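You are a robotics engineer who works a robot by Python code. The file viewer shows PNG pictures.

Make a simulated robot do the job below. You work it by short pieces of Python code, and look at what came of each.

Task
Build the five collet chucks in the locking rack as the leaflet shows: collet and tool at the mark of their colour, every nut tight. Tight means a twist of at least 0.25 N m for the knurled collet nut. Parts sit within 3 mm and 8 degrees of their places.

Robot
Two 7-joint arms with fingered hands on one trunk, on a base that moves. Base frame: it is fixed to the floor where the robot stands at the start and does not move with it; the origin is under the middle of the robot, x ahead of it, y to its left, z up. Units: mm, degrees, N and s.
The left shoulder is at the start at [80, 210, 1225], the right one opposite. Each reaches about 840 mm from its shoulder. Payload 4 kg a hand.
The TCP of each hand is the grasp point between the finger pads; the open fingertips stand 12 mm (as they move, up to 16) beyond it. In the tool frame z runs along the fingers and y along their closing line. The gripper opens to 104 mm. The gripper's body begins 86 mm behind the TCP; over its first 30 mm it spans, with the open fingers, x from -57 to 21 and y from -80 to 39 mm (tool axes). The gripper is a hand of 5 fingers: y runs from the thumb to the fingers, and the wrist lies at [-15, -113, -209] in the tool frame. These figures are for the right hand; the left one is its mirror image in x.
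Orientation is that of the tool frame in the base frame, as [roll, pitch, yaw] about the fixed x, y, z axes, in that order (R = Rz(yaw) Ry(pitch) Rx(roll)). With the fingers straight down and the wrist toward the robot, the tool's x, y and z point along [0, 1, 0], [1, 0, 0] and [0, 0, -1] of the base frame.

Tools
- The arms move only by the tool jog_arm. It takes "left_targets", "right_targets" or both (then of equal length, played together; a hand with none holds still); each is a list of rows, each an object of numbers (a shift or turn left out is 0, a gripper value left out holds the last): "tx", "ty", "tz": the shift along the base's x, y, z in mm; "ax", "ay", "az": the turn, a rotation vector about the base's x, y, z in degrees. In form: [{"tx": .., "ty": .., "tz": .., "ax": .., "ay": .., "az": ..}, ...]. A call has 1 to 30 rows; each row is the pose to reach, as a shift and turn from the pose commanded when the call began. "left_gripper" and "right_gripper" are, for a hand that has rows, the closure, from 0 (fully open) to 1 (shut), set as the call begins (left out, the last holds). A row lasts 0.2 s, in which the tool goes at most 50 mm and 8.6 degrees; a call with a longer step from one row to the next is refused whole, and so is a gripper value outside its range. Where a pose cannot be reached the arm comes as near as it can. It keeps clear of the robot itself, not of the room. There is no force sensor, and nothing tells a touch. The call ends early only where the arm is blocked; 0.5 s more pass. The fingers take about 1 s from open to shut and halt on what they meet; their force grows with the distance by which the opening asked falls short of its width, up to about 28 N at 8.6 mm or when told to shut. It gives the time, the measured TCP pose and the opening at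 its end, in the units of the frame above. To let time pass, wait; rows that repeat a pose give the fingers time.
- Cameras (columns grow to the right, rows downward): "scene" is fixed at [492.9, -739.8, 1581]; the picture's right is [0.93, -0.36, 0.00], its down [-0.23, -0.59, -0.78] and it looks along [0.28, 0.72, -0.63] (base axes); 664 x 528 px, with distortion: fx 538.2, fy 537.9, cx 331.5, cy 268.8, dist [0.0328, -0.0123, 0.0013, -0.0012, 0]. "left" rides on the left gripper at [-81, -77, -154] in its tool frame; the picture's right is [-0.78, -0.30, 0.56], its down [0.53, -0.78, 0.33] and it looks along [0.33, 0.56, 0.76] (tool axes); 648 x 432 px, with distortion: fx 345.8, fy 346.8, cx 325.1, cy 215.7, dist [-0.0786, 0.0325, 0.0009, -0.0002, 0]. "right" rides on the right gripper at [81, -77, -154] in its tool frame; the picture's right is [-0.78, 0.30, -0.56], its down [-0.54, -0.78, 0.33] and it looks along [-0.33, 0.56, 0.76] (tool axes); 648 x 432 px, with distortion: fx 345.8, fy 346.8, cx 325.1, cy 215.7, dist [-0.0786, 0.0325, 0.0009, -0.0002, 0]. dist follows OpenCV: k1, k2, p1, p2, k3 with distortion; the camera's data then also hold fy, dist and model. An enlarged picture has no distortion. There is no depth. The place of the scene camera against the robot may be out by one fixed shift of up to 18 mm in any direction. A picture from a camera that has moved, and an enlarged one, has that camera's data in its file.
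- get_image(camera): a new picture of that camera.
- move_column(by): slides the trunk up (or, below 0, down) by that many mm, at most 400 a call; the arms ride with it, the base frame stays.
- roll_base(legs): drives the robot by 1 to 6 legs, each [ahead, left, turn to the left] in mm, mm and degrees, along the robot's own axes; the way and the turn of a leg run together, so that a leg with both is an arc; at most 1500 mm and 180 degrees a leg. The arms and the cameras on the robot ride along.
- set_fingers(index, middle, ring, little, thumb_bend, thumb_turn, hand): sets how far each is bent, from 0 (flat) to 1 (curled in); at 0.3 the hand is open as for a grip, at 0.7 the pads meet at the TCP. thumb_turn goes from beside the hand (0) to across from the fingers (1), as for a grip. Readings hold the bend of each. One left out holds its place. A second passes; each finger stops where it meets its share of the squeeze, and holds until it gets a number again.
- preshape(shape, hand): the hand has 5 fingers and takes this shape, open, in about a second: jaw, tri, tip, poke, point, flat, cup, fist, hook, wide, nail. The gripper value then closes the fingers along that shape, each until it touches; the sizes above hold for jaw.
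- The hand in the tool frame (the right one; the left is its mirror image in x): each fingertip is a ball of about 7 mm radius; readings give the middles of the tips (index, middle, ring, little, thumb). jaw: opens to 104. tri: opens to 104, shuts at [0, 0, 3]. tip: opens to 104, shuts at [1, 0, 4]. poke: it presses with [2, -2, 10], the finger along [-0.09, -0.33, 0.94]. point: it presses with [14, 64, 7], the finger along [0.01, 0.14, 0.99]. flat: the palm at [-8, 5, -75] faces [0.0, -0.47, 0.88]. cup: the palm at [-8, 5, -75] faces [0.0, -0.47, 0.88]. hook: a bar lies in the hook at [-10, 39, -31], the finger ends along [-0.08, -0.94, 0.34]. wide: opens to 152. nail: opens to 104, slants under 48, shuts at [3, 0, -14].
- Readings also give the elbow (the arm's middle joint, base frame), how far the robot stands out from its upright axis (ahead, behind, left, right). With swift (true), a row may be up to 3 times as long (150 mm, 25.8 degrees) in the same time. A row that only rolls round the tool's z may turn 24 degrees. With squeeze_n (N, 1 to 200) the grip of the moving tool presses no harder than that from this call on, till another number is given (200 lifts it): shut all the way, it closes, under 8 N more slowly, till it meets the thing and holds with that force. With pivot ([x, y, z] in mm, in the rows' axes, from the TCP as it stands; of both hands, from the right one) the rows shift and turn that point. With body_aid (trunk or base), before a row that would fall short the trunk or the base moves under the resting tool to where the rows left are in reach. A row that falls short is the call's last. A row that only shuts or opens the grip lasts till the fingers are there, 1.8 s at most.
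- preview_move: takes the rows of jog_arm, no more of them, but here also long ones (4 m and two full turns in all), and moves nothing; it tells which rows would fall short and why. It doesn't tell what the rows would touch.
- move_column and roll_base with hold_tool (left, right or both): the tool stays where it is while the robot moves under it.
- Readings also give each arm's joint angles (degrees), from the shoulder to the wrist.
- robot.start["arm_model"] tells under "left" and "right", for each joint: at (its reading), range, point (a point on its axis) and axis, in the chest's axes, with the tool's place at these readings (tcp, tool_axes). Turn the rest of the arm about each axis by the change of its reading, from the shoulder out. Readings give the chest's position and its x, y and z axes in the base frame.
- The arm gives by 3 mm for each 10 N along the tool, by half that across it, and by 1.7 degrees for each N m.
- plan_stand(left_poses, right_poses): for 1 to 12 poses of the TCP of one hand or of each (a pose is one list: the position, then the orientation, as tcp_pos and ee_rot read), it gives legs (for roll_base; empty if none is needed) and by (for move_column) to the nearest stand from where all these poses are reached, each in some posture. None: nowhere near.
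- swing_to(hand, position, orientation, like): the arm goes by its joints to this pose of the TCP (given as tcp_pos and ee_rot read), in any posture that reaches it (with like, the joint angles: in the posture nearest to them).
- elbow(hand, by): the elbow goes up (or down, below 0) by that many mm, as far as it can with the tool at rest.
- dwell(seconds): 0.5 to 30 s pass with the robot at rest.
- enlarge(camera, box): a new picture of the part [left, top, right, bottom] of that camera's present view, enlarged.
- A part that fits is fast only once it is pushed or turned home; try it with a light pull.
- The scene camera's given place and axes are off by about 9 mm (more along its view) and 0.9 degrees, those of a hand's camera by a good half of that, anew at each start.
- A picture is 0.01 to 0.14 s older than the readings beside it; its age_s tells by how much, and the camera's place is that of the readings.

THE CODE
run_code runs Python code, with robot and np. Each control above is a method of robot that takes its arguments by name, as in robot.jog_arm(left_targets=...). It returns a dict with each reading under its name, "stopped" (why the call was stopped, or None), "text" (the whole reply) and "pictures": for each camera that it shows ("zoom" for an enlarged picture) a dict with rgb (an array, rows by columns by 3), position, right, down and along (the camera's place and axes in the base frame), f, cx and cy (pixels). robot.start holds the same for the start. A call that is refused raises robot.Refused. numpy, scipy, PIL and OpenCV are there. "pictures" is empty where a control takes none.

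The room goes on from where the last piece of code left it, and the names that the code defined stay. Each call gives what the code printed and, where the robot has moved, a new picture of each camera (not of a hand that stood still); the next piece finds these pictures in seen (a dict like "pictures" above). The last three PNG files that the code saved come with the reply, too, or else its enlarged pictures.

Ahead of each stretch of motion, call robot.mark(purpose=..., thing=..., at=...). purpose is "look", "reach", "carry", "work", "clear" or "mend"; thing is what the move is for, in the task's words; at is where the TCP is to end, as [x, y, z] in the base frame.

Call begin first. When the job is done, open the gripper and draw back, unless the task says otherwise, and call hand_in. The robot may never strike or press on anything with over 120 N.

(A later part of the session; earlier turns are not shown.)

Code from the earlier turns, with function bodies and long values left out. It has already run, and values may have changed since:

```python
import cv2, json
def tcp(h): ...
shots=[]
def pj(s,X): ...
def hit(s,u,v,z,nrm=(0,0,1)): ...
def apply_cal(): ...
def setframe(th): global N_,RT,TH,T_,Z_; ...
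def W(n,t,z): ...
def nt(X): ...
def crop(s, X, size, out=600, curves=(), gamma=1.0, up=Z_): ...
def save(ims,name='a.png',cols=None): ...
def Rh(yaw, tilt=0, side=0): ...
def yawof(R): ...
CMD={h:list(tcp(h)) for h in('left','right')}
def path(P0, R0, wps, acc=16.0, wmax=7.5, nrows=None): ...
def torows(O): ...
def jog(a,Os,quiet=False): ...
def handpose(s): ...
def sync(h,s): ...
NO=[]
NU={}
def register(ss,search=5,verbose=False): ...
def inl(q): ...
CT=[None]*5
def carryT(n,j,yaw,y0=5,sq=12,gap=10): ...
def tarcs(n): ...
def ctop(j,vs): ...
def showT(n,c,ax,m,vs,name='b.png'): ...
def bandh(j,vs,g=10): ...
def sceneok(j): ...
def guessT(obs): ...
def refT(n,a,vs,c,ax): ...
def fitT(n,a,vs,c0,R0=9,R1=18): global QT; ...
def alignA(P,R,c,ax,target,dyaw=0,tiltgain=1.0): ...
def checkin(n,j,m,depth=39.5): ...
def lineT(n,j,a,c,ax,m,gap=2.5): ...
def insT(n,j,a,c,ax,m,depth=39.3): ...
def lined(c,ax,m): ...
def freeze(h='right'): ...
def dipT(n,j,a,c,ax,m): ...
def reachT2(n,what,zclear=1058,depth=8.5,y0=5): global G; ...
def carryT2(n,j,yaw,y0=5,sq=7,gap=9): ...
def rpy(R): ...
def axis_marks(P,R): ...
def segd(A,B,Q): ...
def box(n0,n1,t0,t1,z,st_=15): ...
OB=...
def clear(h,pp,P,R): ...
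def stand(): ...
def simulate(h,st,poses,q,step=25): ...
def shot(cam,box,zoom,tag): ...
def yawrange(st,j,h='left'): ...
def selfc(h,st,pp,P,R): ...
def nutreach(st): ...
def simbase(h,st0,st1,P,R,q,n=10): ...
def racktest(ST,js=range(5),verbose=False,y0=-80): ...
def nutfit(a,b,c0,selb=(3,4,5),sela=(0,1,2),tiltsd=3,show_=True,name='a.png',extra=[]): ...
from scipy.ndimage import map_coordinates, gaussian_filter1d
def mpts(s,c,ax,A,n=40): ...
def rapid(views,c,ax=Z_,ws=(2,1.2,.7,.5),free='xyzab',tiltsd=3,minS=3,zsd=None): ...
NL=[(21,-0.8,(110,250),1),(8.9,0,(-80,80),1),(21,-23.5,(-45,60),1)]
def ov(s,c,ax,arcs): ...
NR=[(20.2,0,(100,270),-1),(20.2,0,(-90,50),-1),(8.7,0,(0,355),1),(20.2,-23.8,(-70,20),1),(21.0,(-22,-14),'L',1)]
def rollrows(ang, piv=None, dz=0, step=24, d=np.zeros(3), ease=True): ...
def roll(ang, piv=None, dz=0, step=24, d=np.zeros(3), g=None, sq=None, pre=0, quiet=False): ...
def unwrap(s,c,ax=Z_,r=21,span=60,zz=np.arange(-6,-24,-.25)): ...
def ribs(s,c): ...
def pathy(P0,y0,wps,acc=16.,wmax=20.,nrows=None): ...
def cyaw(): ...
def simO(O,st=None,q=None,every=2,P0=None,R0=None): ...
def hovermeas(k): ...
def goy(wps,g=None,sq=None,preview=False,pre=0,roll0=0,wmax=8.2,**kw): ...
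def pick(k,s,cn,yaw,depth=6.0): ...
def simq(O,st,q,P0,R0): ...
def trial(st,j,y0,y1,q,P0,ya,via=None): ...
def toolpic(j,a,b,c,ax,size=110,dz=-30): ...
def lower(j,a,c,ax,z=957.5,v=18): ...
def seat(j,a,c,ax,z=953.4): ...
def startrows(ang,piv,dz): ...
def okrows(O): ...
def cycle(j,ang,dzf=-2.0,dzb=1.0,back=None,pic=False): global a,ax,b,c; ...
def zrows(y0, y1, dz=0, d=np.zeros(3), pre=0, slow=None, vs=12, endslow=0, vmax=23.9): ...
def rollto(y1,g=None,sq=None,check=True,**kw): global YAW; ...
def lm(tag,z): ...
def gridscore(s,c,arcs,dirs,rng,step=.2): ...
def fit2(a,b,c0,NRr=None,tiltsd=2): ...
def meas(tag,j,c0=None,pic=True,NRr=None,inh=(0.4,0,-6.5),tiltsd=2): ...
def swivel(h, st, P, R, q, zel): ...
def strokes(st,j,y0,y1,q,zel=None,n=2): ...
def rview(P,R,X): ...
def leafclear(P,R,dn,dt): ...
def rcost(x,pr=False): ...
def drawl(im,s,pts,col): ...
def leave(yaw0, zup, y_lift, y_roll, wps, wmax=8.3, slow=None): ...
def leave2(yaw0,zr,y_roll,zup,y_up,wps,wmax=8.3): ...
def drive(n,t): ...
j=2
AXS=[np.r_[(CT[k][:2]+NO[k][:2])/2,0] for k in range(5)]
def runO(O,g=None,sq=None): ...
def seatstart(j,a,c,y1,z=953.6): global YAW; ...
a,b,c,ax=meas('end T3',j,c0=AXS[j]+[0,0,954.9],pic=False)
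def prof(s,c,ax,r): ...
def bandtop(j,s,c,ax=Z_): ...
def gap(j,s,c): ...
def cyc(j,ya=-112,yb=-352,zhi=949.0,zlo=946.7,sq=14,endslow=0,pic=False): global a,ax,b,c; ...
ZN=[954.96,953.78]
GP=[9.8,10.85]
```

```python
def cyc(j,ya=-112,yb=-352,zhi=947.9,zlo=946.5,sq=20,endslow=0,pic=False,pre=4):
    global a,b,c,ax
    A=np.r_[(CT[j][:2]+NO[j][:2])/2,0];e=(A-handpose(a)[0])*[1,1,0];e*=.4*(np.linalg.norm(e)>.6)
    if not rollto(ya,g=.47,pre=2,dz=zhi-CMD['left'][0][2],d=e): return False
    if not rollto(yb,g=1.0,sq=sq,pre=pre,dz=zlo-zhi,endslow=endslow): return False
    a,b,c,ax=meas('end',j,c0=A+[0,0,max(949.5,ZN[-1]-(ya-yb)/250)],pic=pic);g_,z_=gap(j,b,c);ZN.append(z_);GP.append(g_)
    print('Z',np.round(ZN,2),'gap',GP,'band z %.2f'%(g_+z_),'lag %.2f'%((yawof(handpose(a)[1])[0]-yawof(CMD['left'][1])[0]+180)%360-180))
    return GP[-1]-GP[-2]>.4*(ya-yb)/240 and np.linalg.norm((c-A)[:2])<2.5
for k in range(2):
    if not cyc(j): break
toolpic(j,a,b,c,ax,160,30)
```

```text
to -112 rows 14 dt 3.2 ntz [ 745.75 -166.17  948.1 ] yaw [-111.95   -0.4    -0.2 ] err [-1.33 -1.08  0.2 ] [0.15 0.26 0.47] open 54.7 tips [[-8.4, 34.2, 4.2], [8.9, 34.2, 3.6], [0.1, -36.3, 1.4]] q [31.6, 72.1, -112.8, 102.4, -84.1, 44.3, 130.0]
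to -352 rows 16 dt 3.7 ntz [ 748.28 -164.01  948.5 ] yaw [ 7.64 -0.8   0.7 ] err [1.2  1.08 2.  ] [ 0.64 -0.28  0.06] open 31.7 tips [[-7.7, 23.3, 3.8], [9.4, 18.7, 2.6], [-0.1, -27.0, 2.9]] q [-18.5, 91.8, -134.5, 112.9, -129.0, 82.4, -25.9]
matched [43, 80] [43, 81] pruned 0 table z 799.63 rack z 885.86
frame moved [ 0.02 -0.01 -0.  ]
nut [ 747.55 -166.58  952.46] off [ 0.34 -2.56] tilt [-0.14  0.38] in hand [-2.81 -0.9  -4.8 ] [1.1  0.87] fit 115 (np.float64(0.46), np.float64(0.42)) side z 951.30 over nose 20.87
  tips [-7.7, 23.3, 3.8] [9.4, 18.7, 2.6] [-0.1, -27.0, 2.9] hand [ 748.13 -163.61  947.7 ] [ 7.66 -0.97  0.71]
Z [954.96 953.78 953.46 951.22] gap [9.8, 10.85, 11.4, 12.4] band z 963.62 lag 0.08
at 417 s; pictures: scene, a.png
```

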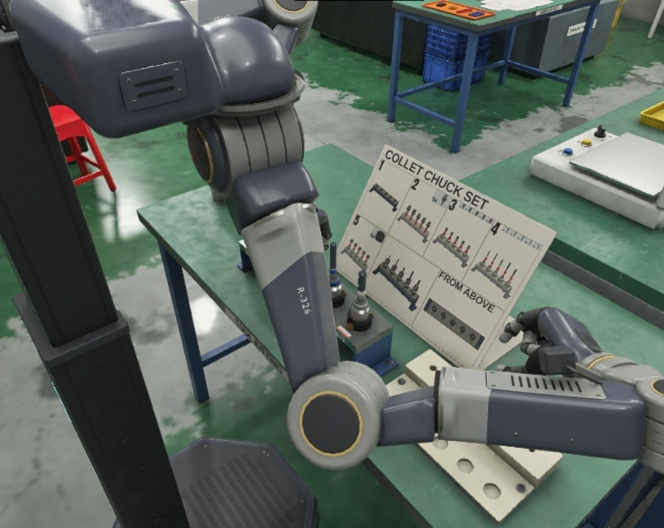

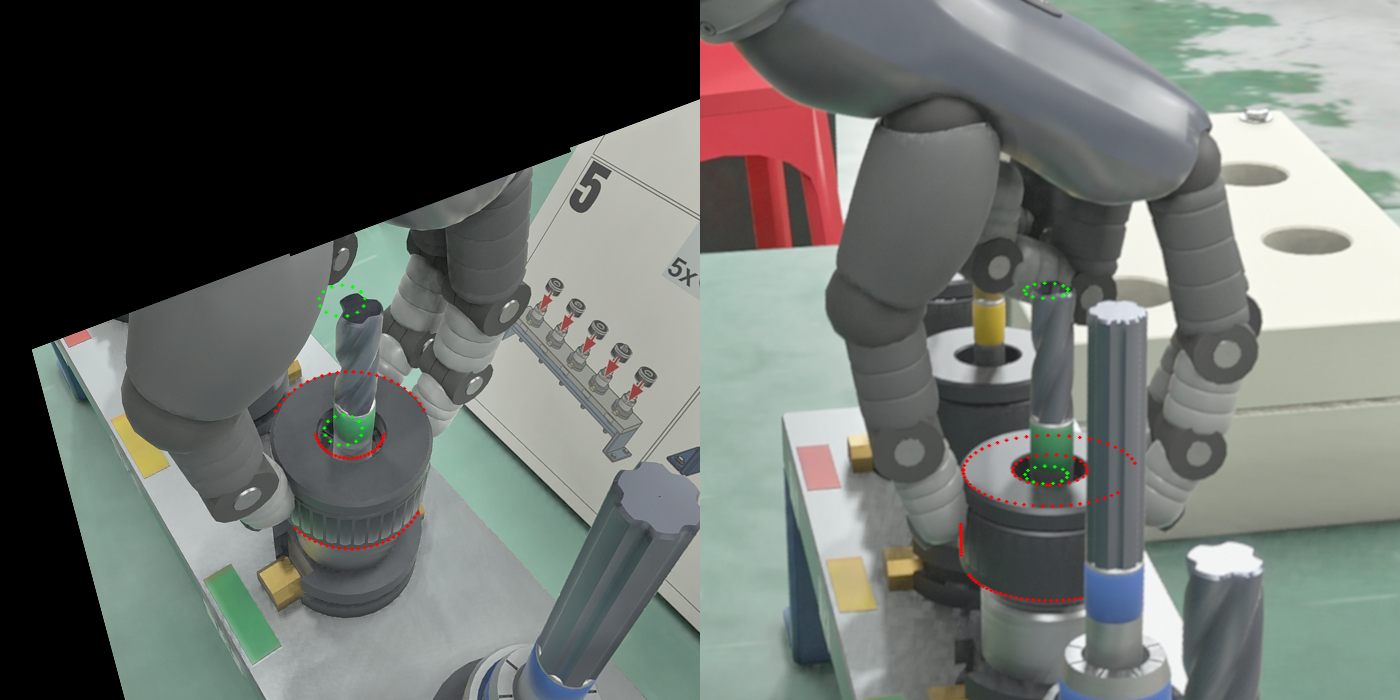

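```python
ZN[-1]=952.4
for k in range(2):
    if not cyc(j,sq=13): break
toolpic(j,a,b,c,ax,160,30)
```

```text
to -112 rows 14 dt 3.2 ntz [ 746.21 -165.68  948.7 ] yaw [-111.95   -0.6     0.3 ] err [-0.5  -0.43  0.8 ] [-0.22 -0.12  0.47] open 55.4 tips [[-8.3, 34.6, 3.5], [9.5, 35.8, 4.2], [0.2, -36.3, 3.0]] q [30.4, 75.4, -115.4, 102.7, -81.2, 40.4, 129.4]
to -352 rows 16 dt 3.6 ntz [ 747.95 -163.39  947.8 ] yaw [ 7.94 -0.8   0.8 ] err [1.23 1.87 1.3 ] [ 0.74 -0.26  0.36] open 33.6 tips [[-9.0, 22.4, 4.7], [7.9, 22.1, 3.6], [1.1, -27.5, 3.1]] q [-19.7, 93.9, -135.0, 113.4, -126.8, 81.4, -25.1]
matched [43, 80] [43, 83] pruned 1 table z 799.64 rack z 885.87
frame moved [ 0.02 -0.01 -0.  ]
nut [ 747.06 -164.83  951.98] off [-0.16 -0.79] tilt [-0.12 -1.05] in hand [-0.66 -1.04 -4.35] [-0.19  0.63] fit 106 (np.float64(0.47), np.float64(0.47)) side z 951.64 over nose 20.39
  tips [-9.0, 22.4, 4.7] [7.9, 22.1, 3.6] [1.1, -27.5, 3.1] hand [ 748.06 -163.96  947.65] [ 8.11 -0.9   0.83]
Z [954.96 953.78 953.46 952.4  951.32] gap [9.8, 10.85, 11.4, 12.4, 13.4] band z 964.72 lag 0.53
to -112 rows 14 dt 3.4 ntz [ 746.46 -166.6   949.5 ] yaw [-112.15   -0.3     0.  ] err [ 0.08 -1.3   1.6 ] [0.17 0.04 0.27] open 55.2 tips [[-9.0, 35.0, 4.4], [9.2, 35.8, 4.1], [0.8, -36.8, 2.8]] q [30.2, 75.3, -114.9, 102.6, -81.3, 41.1, 129.6]
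to -352 rows 16 dt 3.6 ntz [ 747.83 -164.81  947.9 ] yaw [ 7.84 -0.9   0.8 ] err [1.45 0.48 1.4 ] [ 0.76 -0.36  0.26] open 33.0 tips [[-8.6, 23.1, 4.7], [8.3, 21.5, 2.8], [1.0, -26.1, 2.6]] q [-19.8, 92.8, -135.5, 112.6, -127.7, 81.2, -25.0]
matched [43, 80] [43, 83] pruned 0 table z 799.63 rack z 885.87
frame moved [ 0.02 -0.02 -0.  ]
nut [ 746.04 -165.18  950.95] off [-1.19 -1.12] tilt [ 0.4  -1.11] in hand [-0.39 -1.61 -3.61] [-0.29  1.06] fit 109 (np.float64(0.39), np.float64(0.54)) side z 950.36 over nose 19.36
  tips [-8.6, 23.1, 4.7] [8.3, 21.5, 2.8] [1.0, -26.1, 2.6] hand [ 747.62 -164.51  947.37] [ 7.89 -0.82  0.86]
Z [954.96 953.78 953.46 952.4  951.32 950.24] gap [9.8, 10.85, 11.4, 12.4, 13.4, 14.2] band z 964.44 lag 0.31
at 431 s; pictures: scene, a.png
```

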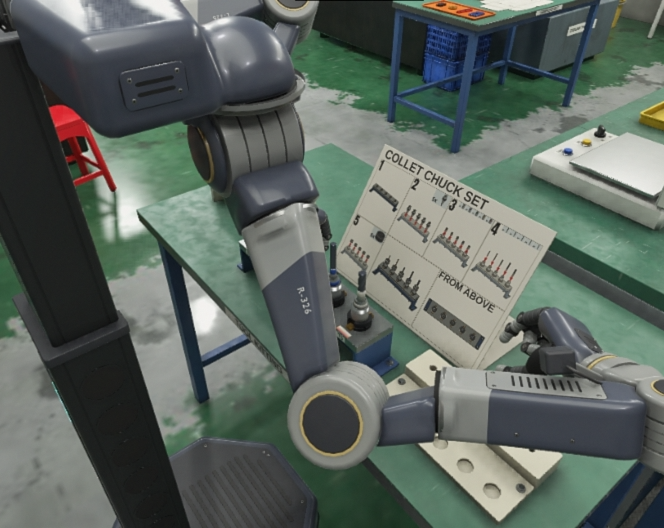

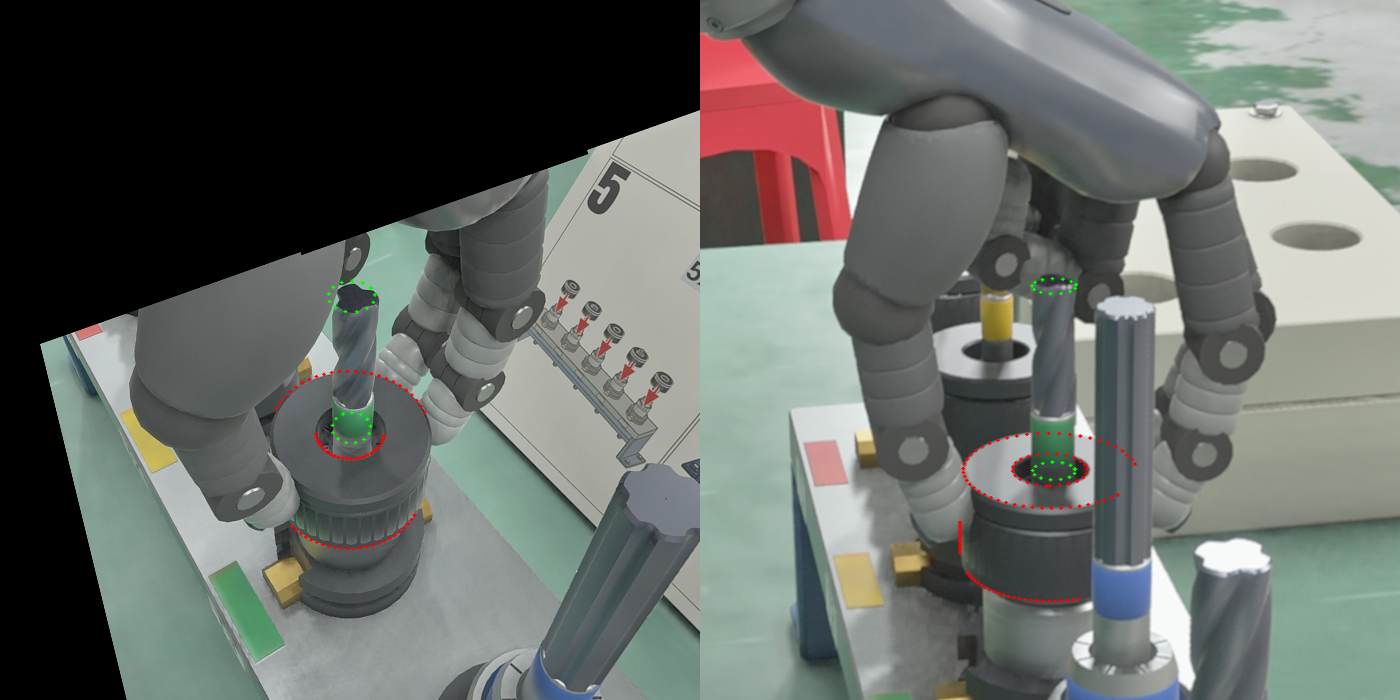

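```python
cyc(j,sq=13,zhi=947.3,zlo=945.6,pic=True);print(ribs(a,c))
```

```text
to -112 rows 14 dt 3.3 ntz [ 745.19 -165.27  948.8 ] yaw [-112.05   -0.4     0.3 ] err [-1.03 -0.16  1.5 ] [-0.04 -0.2   0.37] open 55.4 tips [[-8.6, 34.2, 4.7], [8.8, 34.6, 4.0], [-0.4, -35.6, 2.5]] q [30.7, 74.7, -114.9, 102.8, -82.3, 41.2, 129.9]
to -352 rows 16 dt 3.6 ntz [ 746.56 -163.49  946.2 ] yaw [ 7.75 -0.4   0.6 ] err [0.34 1.62 0.6 ] [0.49 0.11 0.17] open 33.7 tips [[-7.7, 22.6, 4.6], [8.1, 23.3, 3.7], [1.4, -25.4, 3.0]] q [-19.1, 91.8, -135.3, 112.6, -128.8, 81.3, -25.2]
matched [43, 82] [43, 80] pruned 0 table z 799.62 rack z 885.87
frame moved [ 0.01 -0.01 -0.01]
nut [ 746.51 -162.65  948.25] off [-0.72  1.41] tilt [-0.88  0.96] in hand [ 1.73 -0.01 -2.12] [ 1.62 -0.31] fit 107 (np.float64(0.42), np.float64(0.56)) side z 949.10 over nose 16.66
  tips [-7.7, 22.6, 4.6] [8.1, 23.3, 3.7] [1.4, -25.4, 3.0] hand [ 746.77 -164.34  946.12] [ 7.8  -0.43  0.55]
Z [954.96 953.78 953.46 952.4  951.32 950.24 949.89] gap [9.8, 10.85, 11.4, 12.4, 13.4, 14.2, 15.1] band z 964.99 lag 0.21
{'world': 8.89, 'inhand': 1.09, 'yaw': 7.8, 'S': 0.71}
at 437 s; pictures: scene, a.png
```

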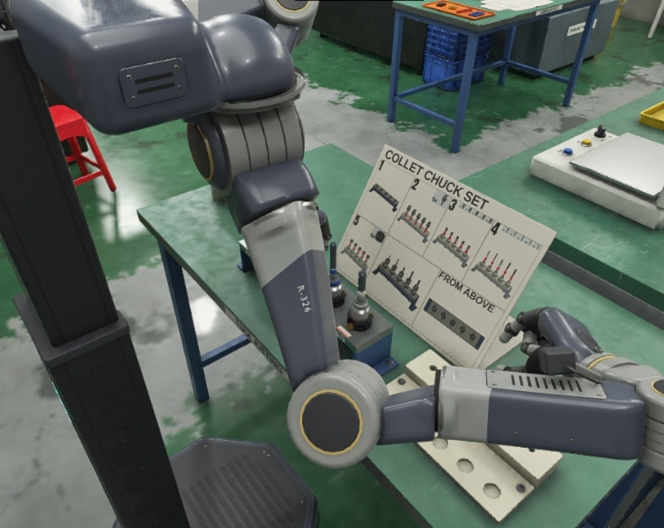

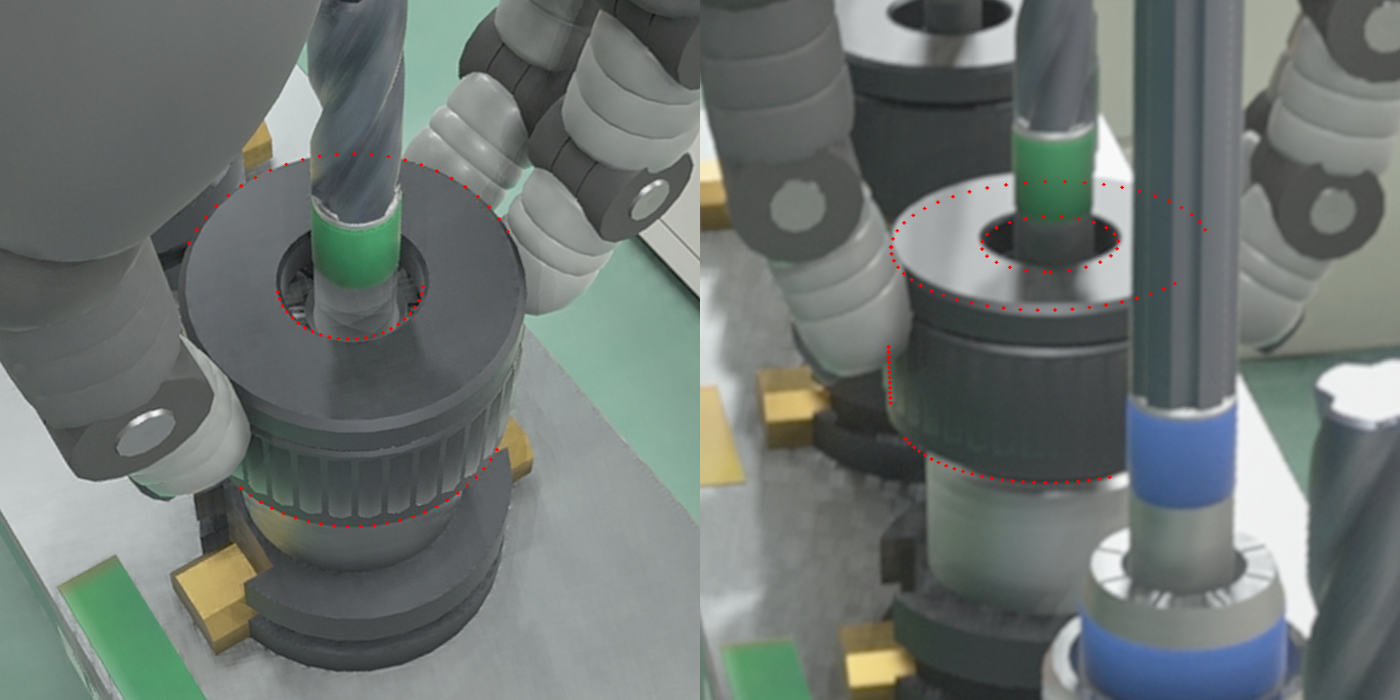

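```python
def lagnow(s): return (yawof(handpose(s)[1])[0]-yawof(CMD['left'][1])[0]+180)%360-180
def twiststep(j,y1,**kw):
    rollto(y1,endslow=70,**kw);s,cc=lm('twist',949.5);print('   lag %.2f'%lagnow(s));return s
rollto(-245,g=.47,pre=2,dz=944.0-CMD['left'][0][2],d=W(.4,.5,0))
s1=twiststep(j,-335,g=1.0,sq=200,pre=4,dz=-.6)
save([crop(s1,AXS[j]+[0,0,935],90,600,gamma=.6)])
```

```text
to -245 rows 8 dt 2.1 ntz [ 746.59 -164.44  944.  ] yaw [115.04  -0.5    0.6 ] err [-0.04  0.17  0.  ] [-0.15  0.48  0.47] open 54.9 tips [[-8.9, 34.3, 3.9], [9.0, 35.0, 3.6], [-0.2, -35.7, 3.0]] q [-14.2, 77.7, -111.2, 74.8, -80.0, 100.1, 25.7]
to -335 rows 15 dt 3.5 ntz [ 744.69 -164.5   944.7 ] yaw [25.45 -0.3   0.5 ] err [-1.93  0.11  1.3 ] [0.3  0.3  0.87] open 31.9 tips [[-9.3, 25.4, 3.1], [9.9, 23.6, 4.3], [-4.8, -23.1, 3.3]] q [-20.4, 88.6, -130.1, 106.1, -117.7, 87.5, -17.7]
matched [20] [20] pruned 0 table z 799.62 rack z 885.88
frame moved [ 0.   -0.02  0.  ]
    twist nut [ 746.85 -163.52  949.5 ] in hand [-0.57  1.52 -5.88] hand [ 745.23 -163.61  943.62] {'world': 5.02, 'inhand': 9.42, 'yaw': 25.6, 'S': 0.55} 60
   lag 1.02
at 443 s; pictures: scene, left, a.png
```

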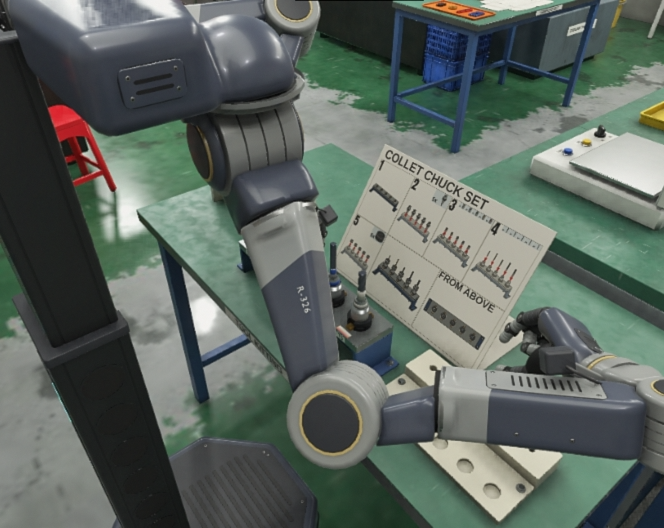

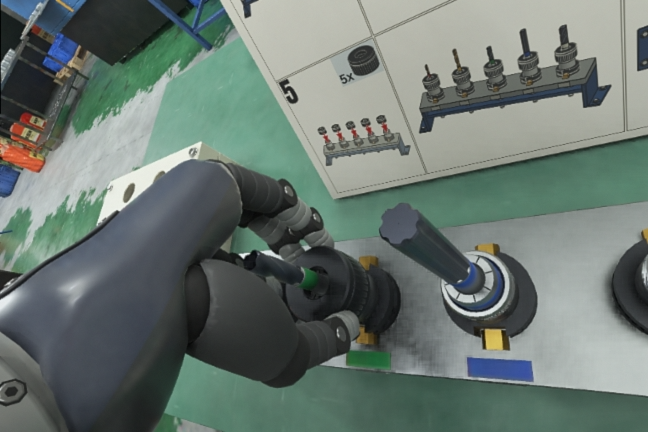

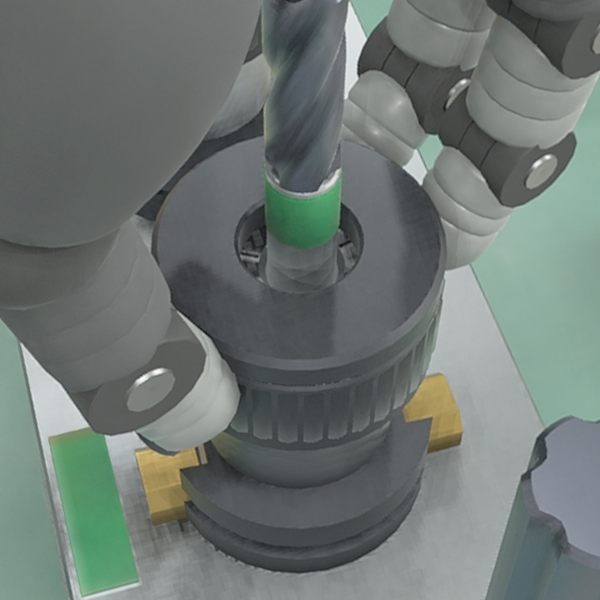

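```python
s1=twiststep(j,-346);yl=yawof(handpose(s1)[1])[0]
def release(j,yl):
    global a,b,c,ax
    robot.mark(purpose='clear',thing='collet nut',at=[float(x) for x in AXS[j]+[0,0,1050]])
    O=np.array([[0,0,.3,0,0,0],[0,0,1,0,0,0],[0,0,3,0,0,0]],float);r=jog({'left_targets':torows(O),'left_gripper':.45},{'left':O})
    a,b,c,ax=meas('rel',j,c0=AXS[j]+[0,0,949.5]);sb=yl-yawof(handpose(a)[1])[0];print(ribs(a,c),gap(j,b,c),'spring back %.2f deg = %.2f N m'%(sb,sb/1.7));sync('left',a)
if lagnow(s1)>.9: release(j,yl)
```

```text
to -346 rows 2 dt 0.8 ntz [ 744.88 -164.55  944.4 ] yaw [14.95 -0.5   0.4 ] err [-1.74  0.06  1.  ] [0.31 0.02 1.37] open 32.0 tips [[-9.3, 25.4, 3.1], [9.9, 23.6, 4.3], [-4.0, -24.4, 2.4]] q [-20.1, 90.3, -133.7, 110.0, -124.6, 83.8, -21.5]
matched [20] [20] pruned 1 table z 799.62 rack z 885.88
frame moved [-0. -0. -0.]
    twist nut [ 746.78 -163.56  949.5 ] in hand [-0.12  1.47 -6.19] hand [ 745.37 -163.77  943.3 ] {'world': 5.66, 'inhand': 0.79, 'yaw': 14.87, 'S': 0.6} 64
   lag 1.28
left rows 3 t 445.7 ntz [ 745.41 -165.23  947.1 ] ypr [14.05 -0.5   0.2 ] err [-1.21 -0.62  0.7 ] [ 0.11 -0.03  0.47] open 56.8 q [-19.8, 91.0, -133.6, 110.8, -124.9, 83.5, -21.9]
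matched [42, 80] [42, 80] pruned 0 table z 799.61 rack z 885.87
frame moved [ 0.01 -0.02 -0.01]
nut [ 746.87 -163.36  949.38] off [-0.37  0.73] tilt [ 0.72 -0.3 ] in hand [ 1.08  0.89 -2.9 ] [-0.29  1.14] fit 108 (np.float64(0.39), np.float64(0.58)) side z 949.10 over nose 17.79
  tips [-8.8, 35.6, 3.7] [9.1, 35.0, 3.7] [0.5, -36.9, 2.7] hand [ 746.29 -164.61  946.47] [14.   -0.52  0.18]
{'world': 3.95, 'inhand': 9.95, 'yaw': 14.0, 'S': 0.73} (15.8, np.float64(949.2714333805129)) spring back 0.87 deg = 0.51 N m
sync left [-0.33 -0.    0.07] [ 0.09 -0.06  0.42]
at 446 s; pictures: scene, left, a.png
```

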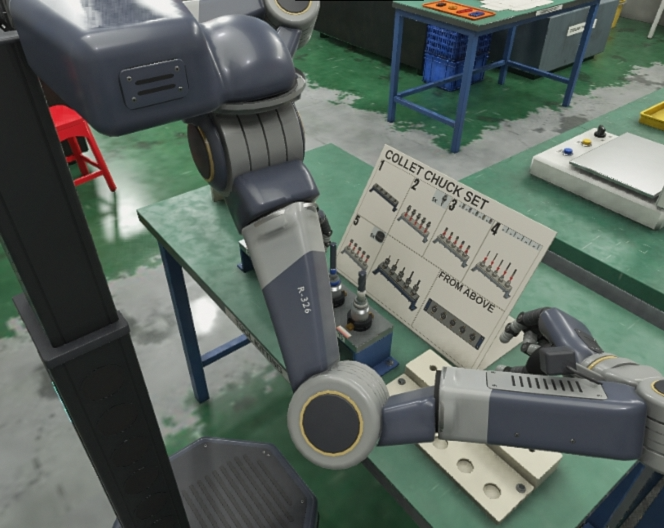

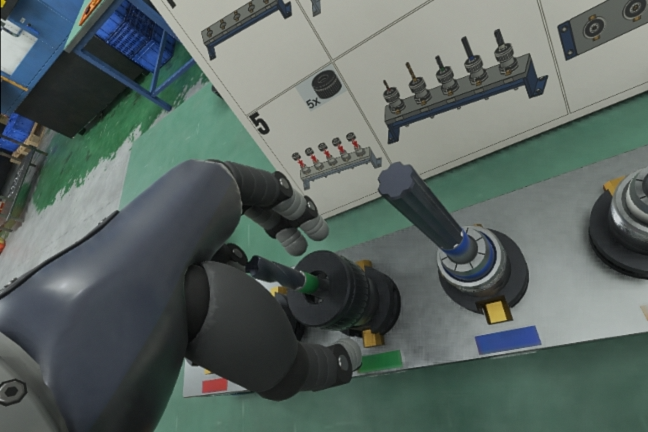

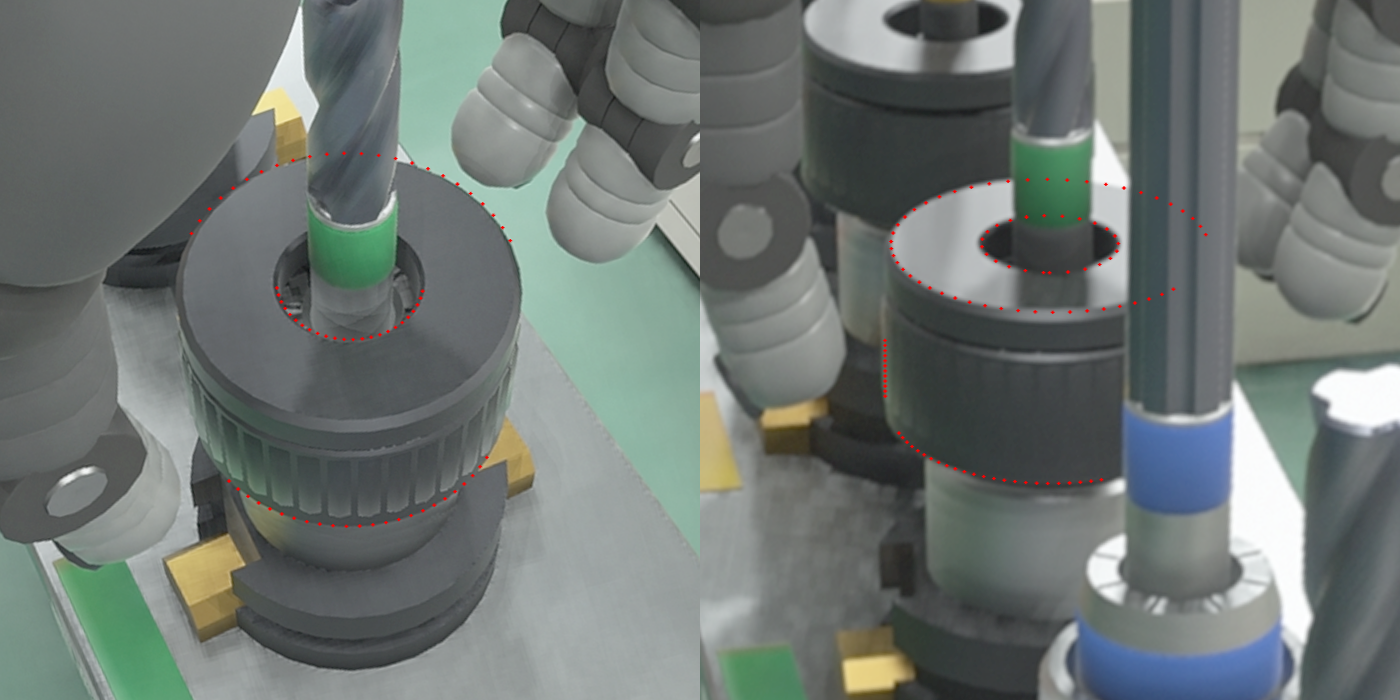

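```python
YAW=yawof(CMD['left'][1])[0]-360;FC=(640,-135);YC=-80
dB=W(FC[0]-stand()[0],FC[1]-stand()[1],0);Pc=np.r_[NU['c'][:2],1125]-dB;print(nt(Pc),YAW)
O=leave(YAW,1048,YAW+20,-145,[(W(860,-180,1120),-115,48,60),(Pc,YC,45)]);print(len(O))
r=robot.preview_move(left_targets=torows(O));print(r['text'].split('left fingertips')[0][:500])
q=simO(O,every=3);stC=(*FC,0,1322);Pn=Pc+dB
q=simO(pathy(Pn,YC,[(NU['c']-[0,0,5],YC)]),st=stC,q=q,P0=Pn,R0=Rh(YC),every=1)
print('right hand vs leaflet',leafclear(*CMD['right'],*nt(dB)[:2]))
```

```text
[ 986.76 -196.66 1125.  ] -345.99992619164516
23
every row is in reach

   0 [ 746. -165.  966.] 18 err 0 [ -16.   90. -128.  111. -123.   88.  -24.] elbow [ 812.  -15. 1343.] (61, 'wrist', 'tools') 52
   3 [ 746. -165. 1048.] 34 err 0 [ -15.  102. -115.  111. -101.   97.  -20.] elbow [ 806.   -8. 1397.] (125, 'wrist', 'tools') 19
   6 [ 746. -165. 1048.] 92 err 0 [ -17.   99. -115.   88.  -71.  102.   12.] elbow [ 807.  -17. 1384.] (107, 'wrist', 'tools') 113
   9 [ 746. -165. 1048.] 157 err 0 [  -2.   93. -109.   80.  -53.   94.   53.] elbow [ 820.   61. 1350.] (117, 'wrist', 'tools') 195
   12 [ 746. -165. 1048.] -145 err 0 [  21.   86. -101.   95.  -58.   69.   99.] elbow [ 792.  180. 1310.] (129, 'wrist', 'tools') 163
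   15 [ 814. -174. 1091.] -127 err 0 [ 23.  86. -92.  88. -59.  71. 111.] elbow [ 787.  190. 1311.] (174, 'wrist', 'leaf') 188
   18 [ 902. -186. 1122.] -103 err 0 [ 22.  89. -89.  78. -62.  66. 126.] elbow [ 791.  183. 1325.] (157, 'wrist', 'leaf') 228
   21 [ 978. -196. 1125.] -82 err 0 [ 18.  90. -90.  68. -67.  59. 141.] elbow [ 799.  163. 1331.] (142, 'wrist', 'leaf') 222
   22 [ 987. -197. 1125.] -80 err 0 [ 17.  91. -90.  66. -68.  59. 143.] elbow [ 801.  160. 1331.] (141, 'wrist', 'leaf') 222
   0 [1183. -176. 1109.] -80 err 0 [ 17.  89. -90.  66. -69.  58. 143.] elbow [ 998.  179. 1320.] (176, 'cam', 'leaf') 221
   1 [1183. -176. 1078.] -80 err 0 [ 17.  86. -92.  66. -71.  56. 142.] elbow [ 998.  178. 1302.] (146, 'cam', 'leaf') 220
   2 [1183. -176. 1034.] -80 err 0 [ 16.  81. -93.  64. -74.  53. 139.] elbow [ 996.  175. 1276.] (107, 'cam', 'leaf') 217
   3 [1183. -176.  989.] -80 err 0 [ 15.  75. -94.  61. -76.  50. 136.] elbow [ 992.  169. 1249.] (70, 'cam', 'leaf') 210
   4 [1183. -176.  945.] -80 err 0 [ 14.  70. -94.  56. -78.  48. 132.] elbow [ 986.  160. 1221.] (42, 'cam', 'leaf') 202
   5 [1183. -176.  900.] -80 err 0 [ 11.  64. -92.  50. -78.  46. 126.] elbow [ 978.  146. 1193.] (34, 'cam', 'leaf') 193
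   6 [1183. -176.  858.] -80 err 0 [  8.  59. -89.  42. -78.  45. 119.] elbow [ 969.  129. 1169.] (50, 'cam', 'leaf') 184
   7 [1183. -176.  831.] -80 err 0 [  5.  56. -85.  36. -77.  44. 113.] elbow [ 963.  114. 1155.] (55, 'fore', 'leaf') 177
   8 [1183. -176.  819.] -80 err 0 [  3.  55. -83.  33. -77.  44. 110.] elbow [ 960.  106. 1149.] (50, 'fore', 'leaf') 174
right hand vs leaflet 83.4149678066052
at 446 s; pictures: scene
```

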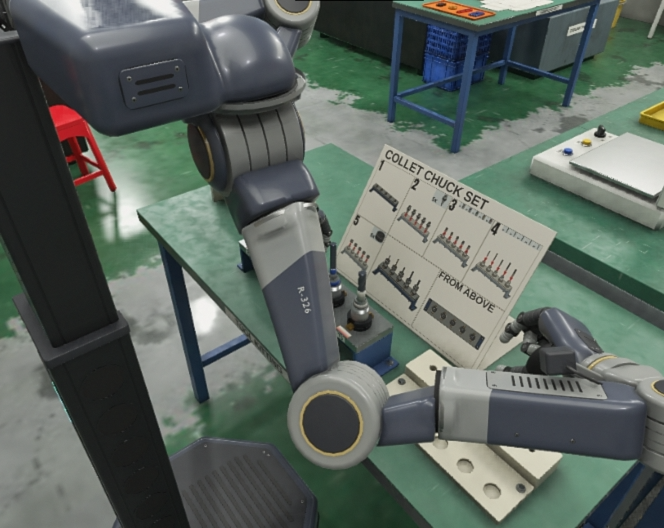

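```python
robot.mark(purpose='reach',thing='collet nut',at=[float(x) for x in NU['c']-[0,0,5]])
if runO(O) and np.linalg.norm(tcp('left')[0]-Pc)<5:
    YAW=YC;drive(*FC)
    sA=shot('left',[100,0,648,432],3,'high c');register([sA]);apply_cal()
    c_,sc_=gridscore(sA,NU['c'],NL,[N_,T_],6,.3);print(nt(c_),nt(NU['c']),sc_)
    im=sA['img'].copy()
    for u in pj(sA,OB['leaf'][::7]@RT.T):
        if abs(u).max()<5000: cv2.circle(im,(int(u[0]),int(u[1])),2,(255,0,0),-1)
    save([cv2.resize(im,None,fx=.6,fy=.6,interpolation=cv2.INTER_AREA)])
```

```text
left rows 23 t 450.9 ntz [ 987.81 -196.73 1125.1 ] ypr [-80.05  -0.2    0.3 ] err [ 1.06 -0.07  0.1 ] [ 0.33 -0.07 -0.05] open 56.8 q [14.4, 105.7, -113.0, 68.1, -39.5, 45.9, 133.6]
  elbow [ 799.53  147.85 1416.5 ]
base [ 642.03 -133.29   -0.15 1329.  ] t 453.2 t: 453.2
left ntz [1186.26 -175.84 1124.7 ] ypr [-80.05  -0.4    0.3 ] open 56.8 q [14.4, 105.8, -113.0, 68.3, -39.5, 45.8, 133.6] elbow [ 993.53  166.12 1417.8 ]
right ntz [ 938.55 -584.9  1056.1 ] ypr [ 35.57 -19.78  32.97] open 32.7 q [96.8, 49.3, -52.4, 63.6, 102.6, -115.8, -60.1] elbow [ 683.47 -561.18 1125.8 ]
matched [14] [14] pruned 0 table z 799.61 rack z 885.86
frame moved [-0.01  0.   -0.  ]
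[1183.79 -175.39  823.57] [1183.49 -175.69  823.57] 0.9918410019547853
at 453 s; pictures: scene, right, left, a.png
```

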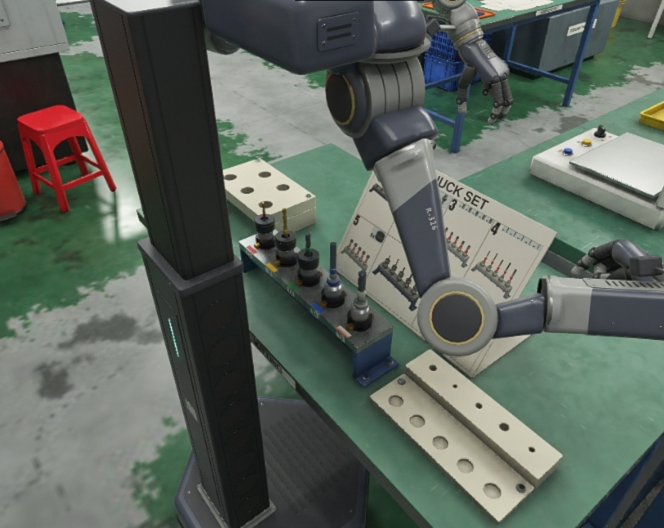

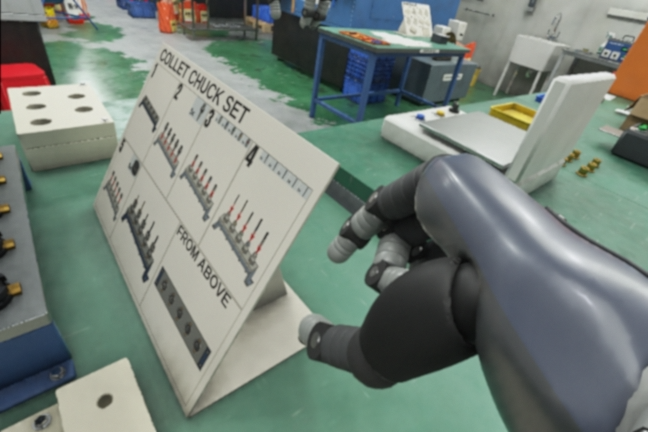

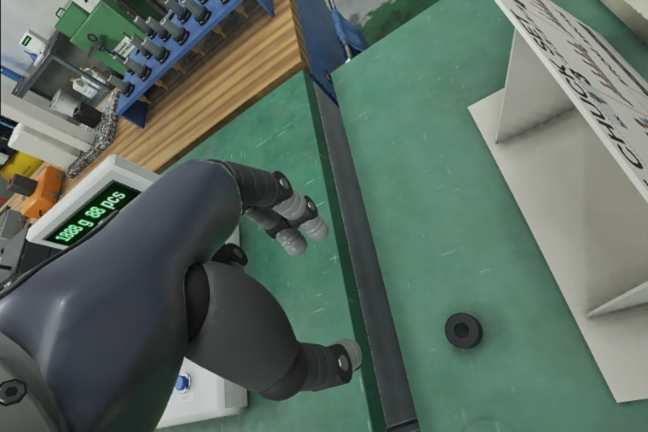

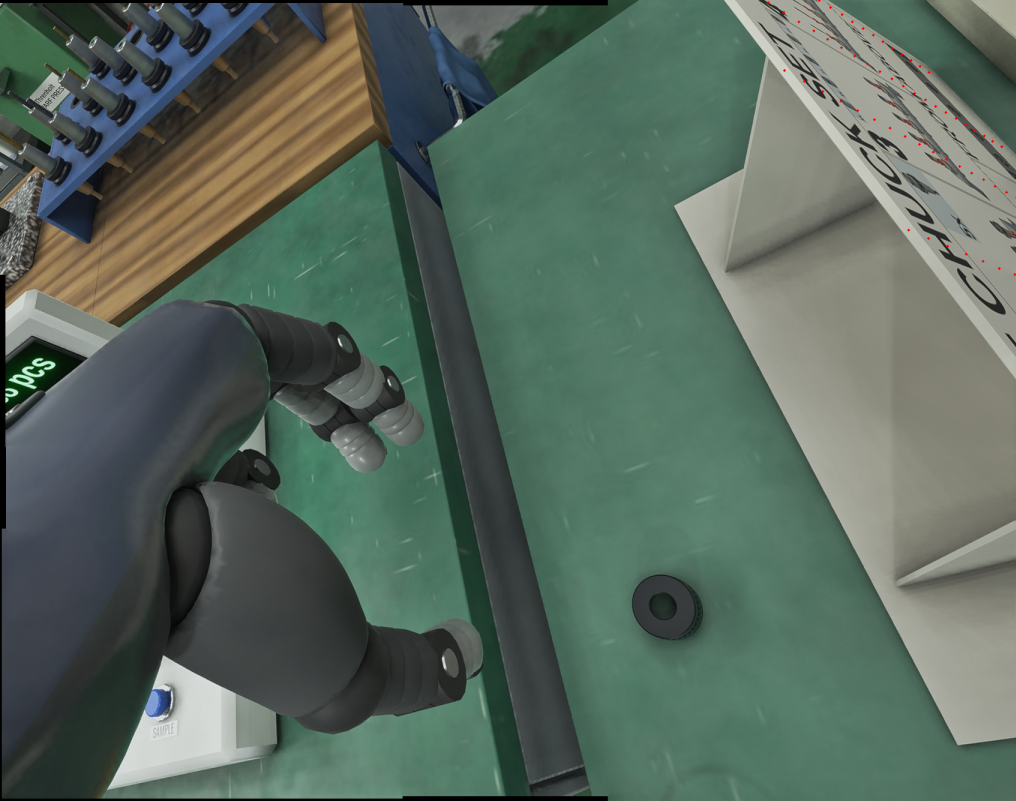

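```python
print([nt(hit(sA,u/.6,v/.6,803)).round() for u,v in((899,584),(727,271),(958,744))])
sync('left',sA);NU['c']=c_
wp=[(NU['c']+[0,0,48],Rh(YC),45)]
O=path(*CMD['left'],wp);q=simO(O,every=3)
if runO(O): sA,cn=hovermeas('c')
```

```text
[array([1052., -157.,  803.]), array([1052., -408.,  803.]), array([1063.,  -74.,  803.])]
sync left [0.81 0.19 0.19] [ 0.36 -0.07 -0.2 ]
   0 [1186. -176. 1109.] -80 err 0 [  15.  100. -108.   66.  -47.   48.  135.] elbow [ 999.  169. 1388.] (176, 'cam', 'leaf') 213
   3 [1185. -175.  993.] -80 err 0 [  14.   81. -105.   61.  -63.   44.  133.] elbow [1003.  166. 1289.] (73, 'cam', 'leaf') 215
   6 [1184. -175.  883.] -80 err 0 [ 10.  64. -97.  47. -72.  42. 122.] elbow [ 983.  140. 1200.] (39, 'cam', 'leaf') 191
   7 [1184. -175.  872.] -80 err 0 [  9.  62. -94.  44. -74.  43. 120.] elbow [ 978.  135. 1189.] (44, 'cam', 'leaf') 187
left rows 8 t 455.3 ntz [1182.96 -175.68  871.8 ] ypr [-80.05  -0.2    0.1 ] err [-0.83 -0.28  0.23] [-0.18 -0.13 -0.05] open 56.8 q [7.0, 71.9, -117.8, 47.6, -44.0, 32.9, 113.1]
  elbow [1006.09  130.48 1244.2 ]
matched [3] [3] pruned 0 table z 799.62 rack z 885.89
frame moved [ 0.02 -0.    0.03]
nut [1183.76 -175.85  823.6 ] moved [-0.07 -0.46  0.  ] {(246, 0): (40, -0.03, 0.04), (246, 1): (40, 0.04, 0.04), (246, 2): (40, -0.26, 0.06)} GN [-0.43 -0.25 -0.03  0.    0.02 -0.07]
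at 455 s; pictures: scene, left, a.png
```

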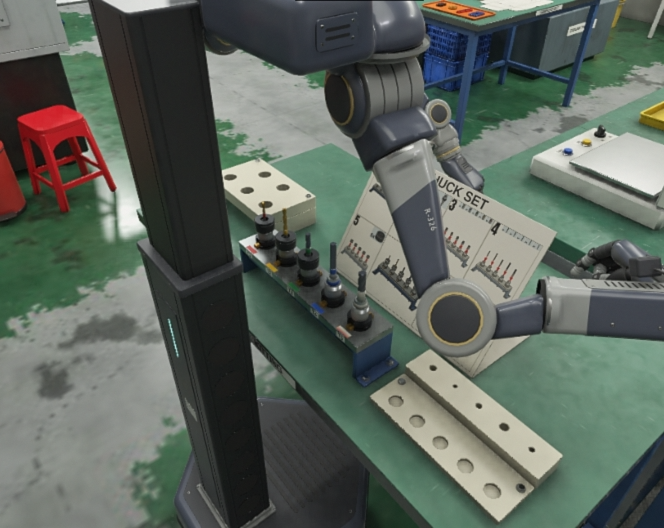

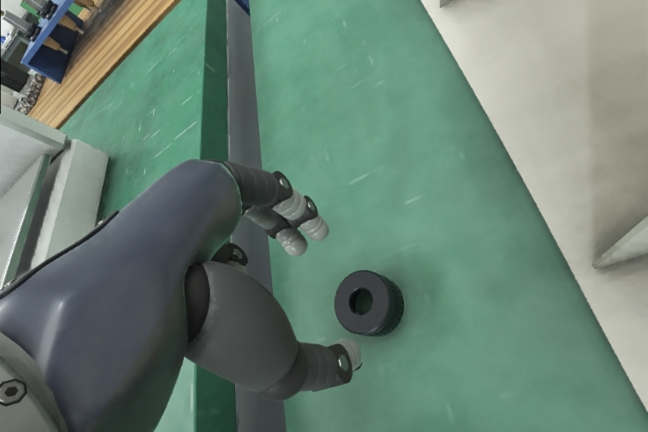

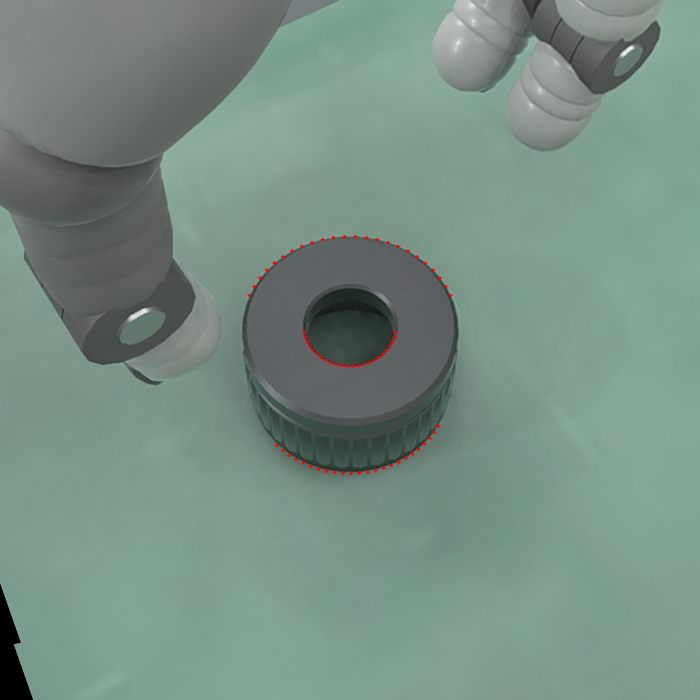

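```python
O=path(*CMD['left'],[(cn-[0,0,5.5],Rh(YC),16)])
if okrows(O): ih=pick('c',sA,cn,YC,depth=5.5)
```

```text
sync left [-1.3  -0.15  0.34] [-0.21 -0.13 -0.21]
left rows 4 t 456.6 ntz [1183.77 -176.45  818.2 ] ypr [-79.85   0.2   -0.3 ] err [ 0.02 -0.6   0.1 ] [0.14 0.33 0.15] open 56.8 q [1.6, 63.2, -113.1, 33.8, -42.1, 35.2, 104.2]
in hand before closing [-0.36 -0.72 -5.33] {(247, 0): (40, -0.04, 0.05), (247, 1): (39, 0.11, 0.05), (247, 2): (40, -0.15, 0.05)}
left rows 1 t 458.3 ntz [1183.86 -176.16  818.  ] ypr [-79.65   0.2   -0.1 ] err [ 0.1  -0.31 -0.1 ] [0.18 0.13 0.35] open 35.6 q [1.6, 63.2, -113.1, 33.9, -42.1, 35.1, 104.3]
  tips [[-9.0, 23.4, 4.2], [8.9, 23.4, 3.7], [25.1, -7.3, -59.7], [36.8, -8.0, -66.1], [-1.2, -26.2, 3.0]] [0.57, 0.58, 0.98, 0.99, 0.55, 1.0]
in hand [-0.86  0.1  -5.51] {(248, 0): (40, -0.01, 0.04), (248, 1): (40, 0.1, 0.05), (248, 2): (40, -0.08, 0.05)}
at 458 s; pictures: scene, left, a.png
```

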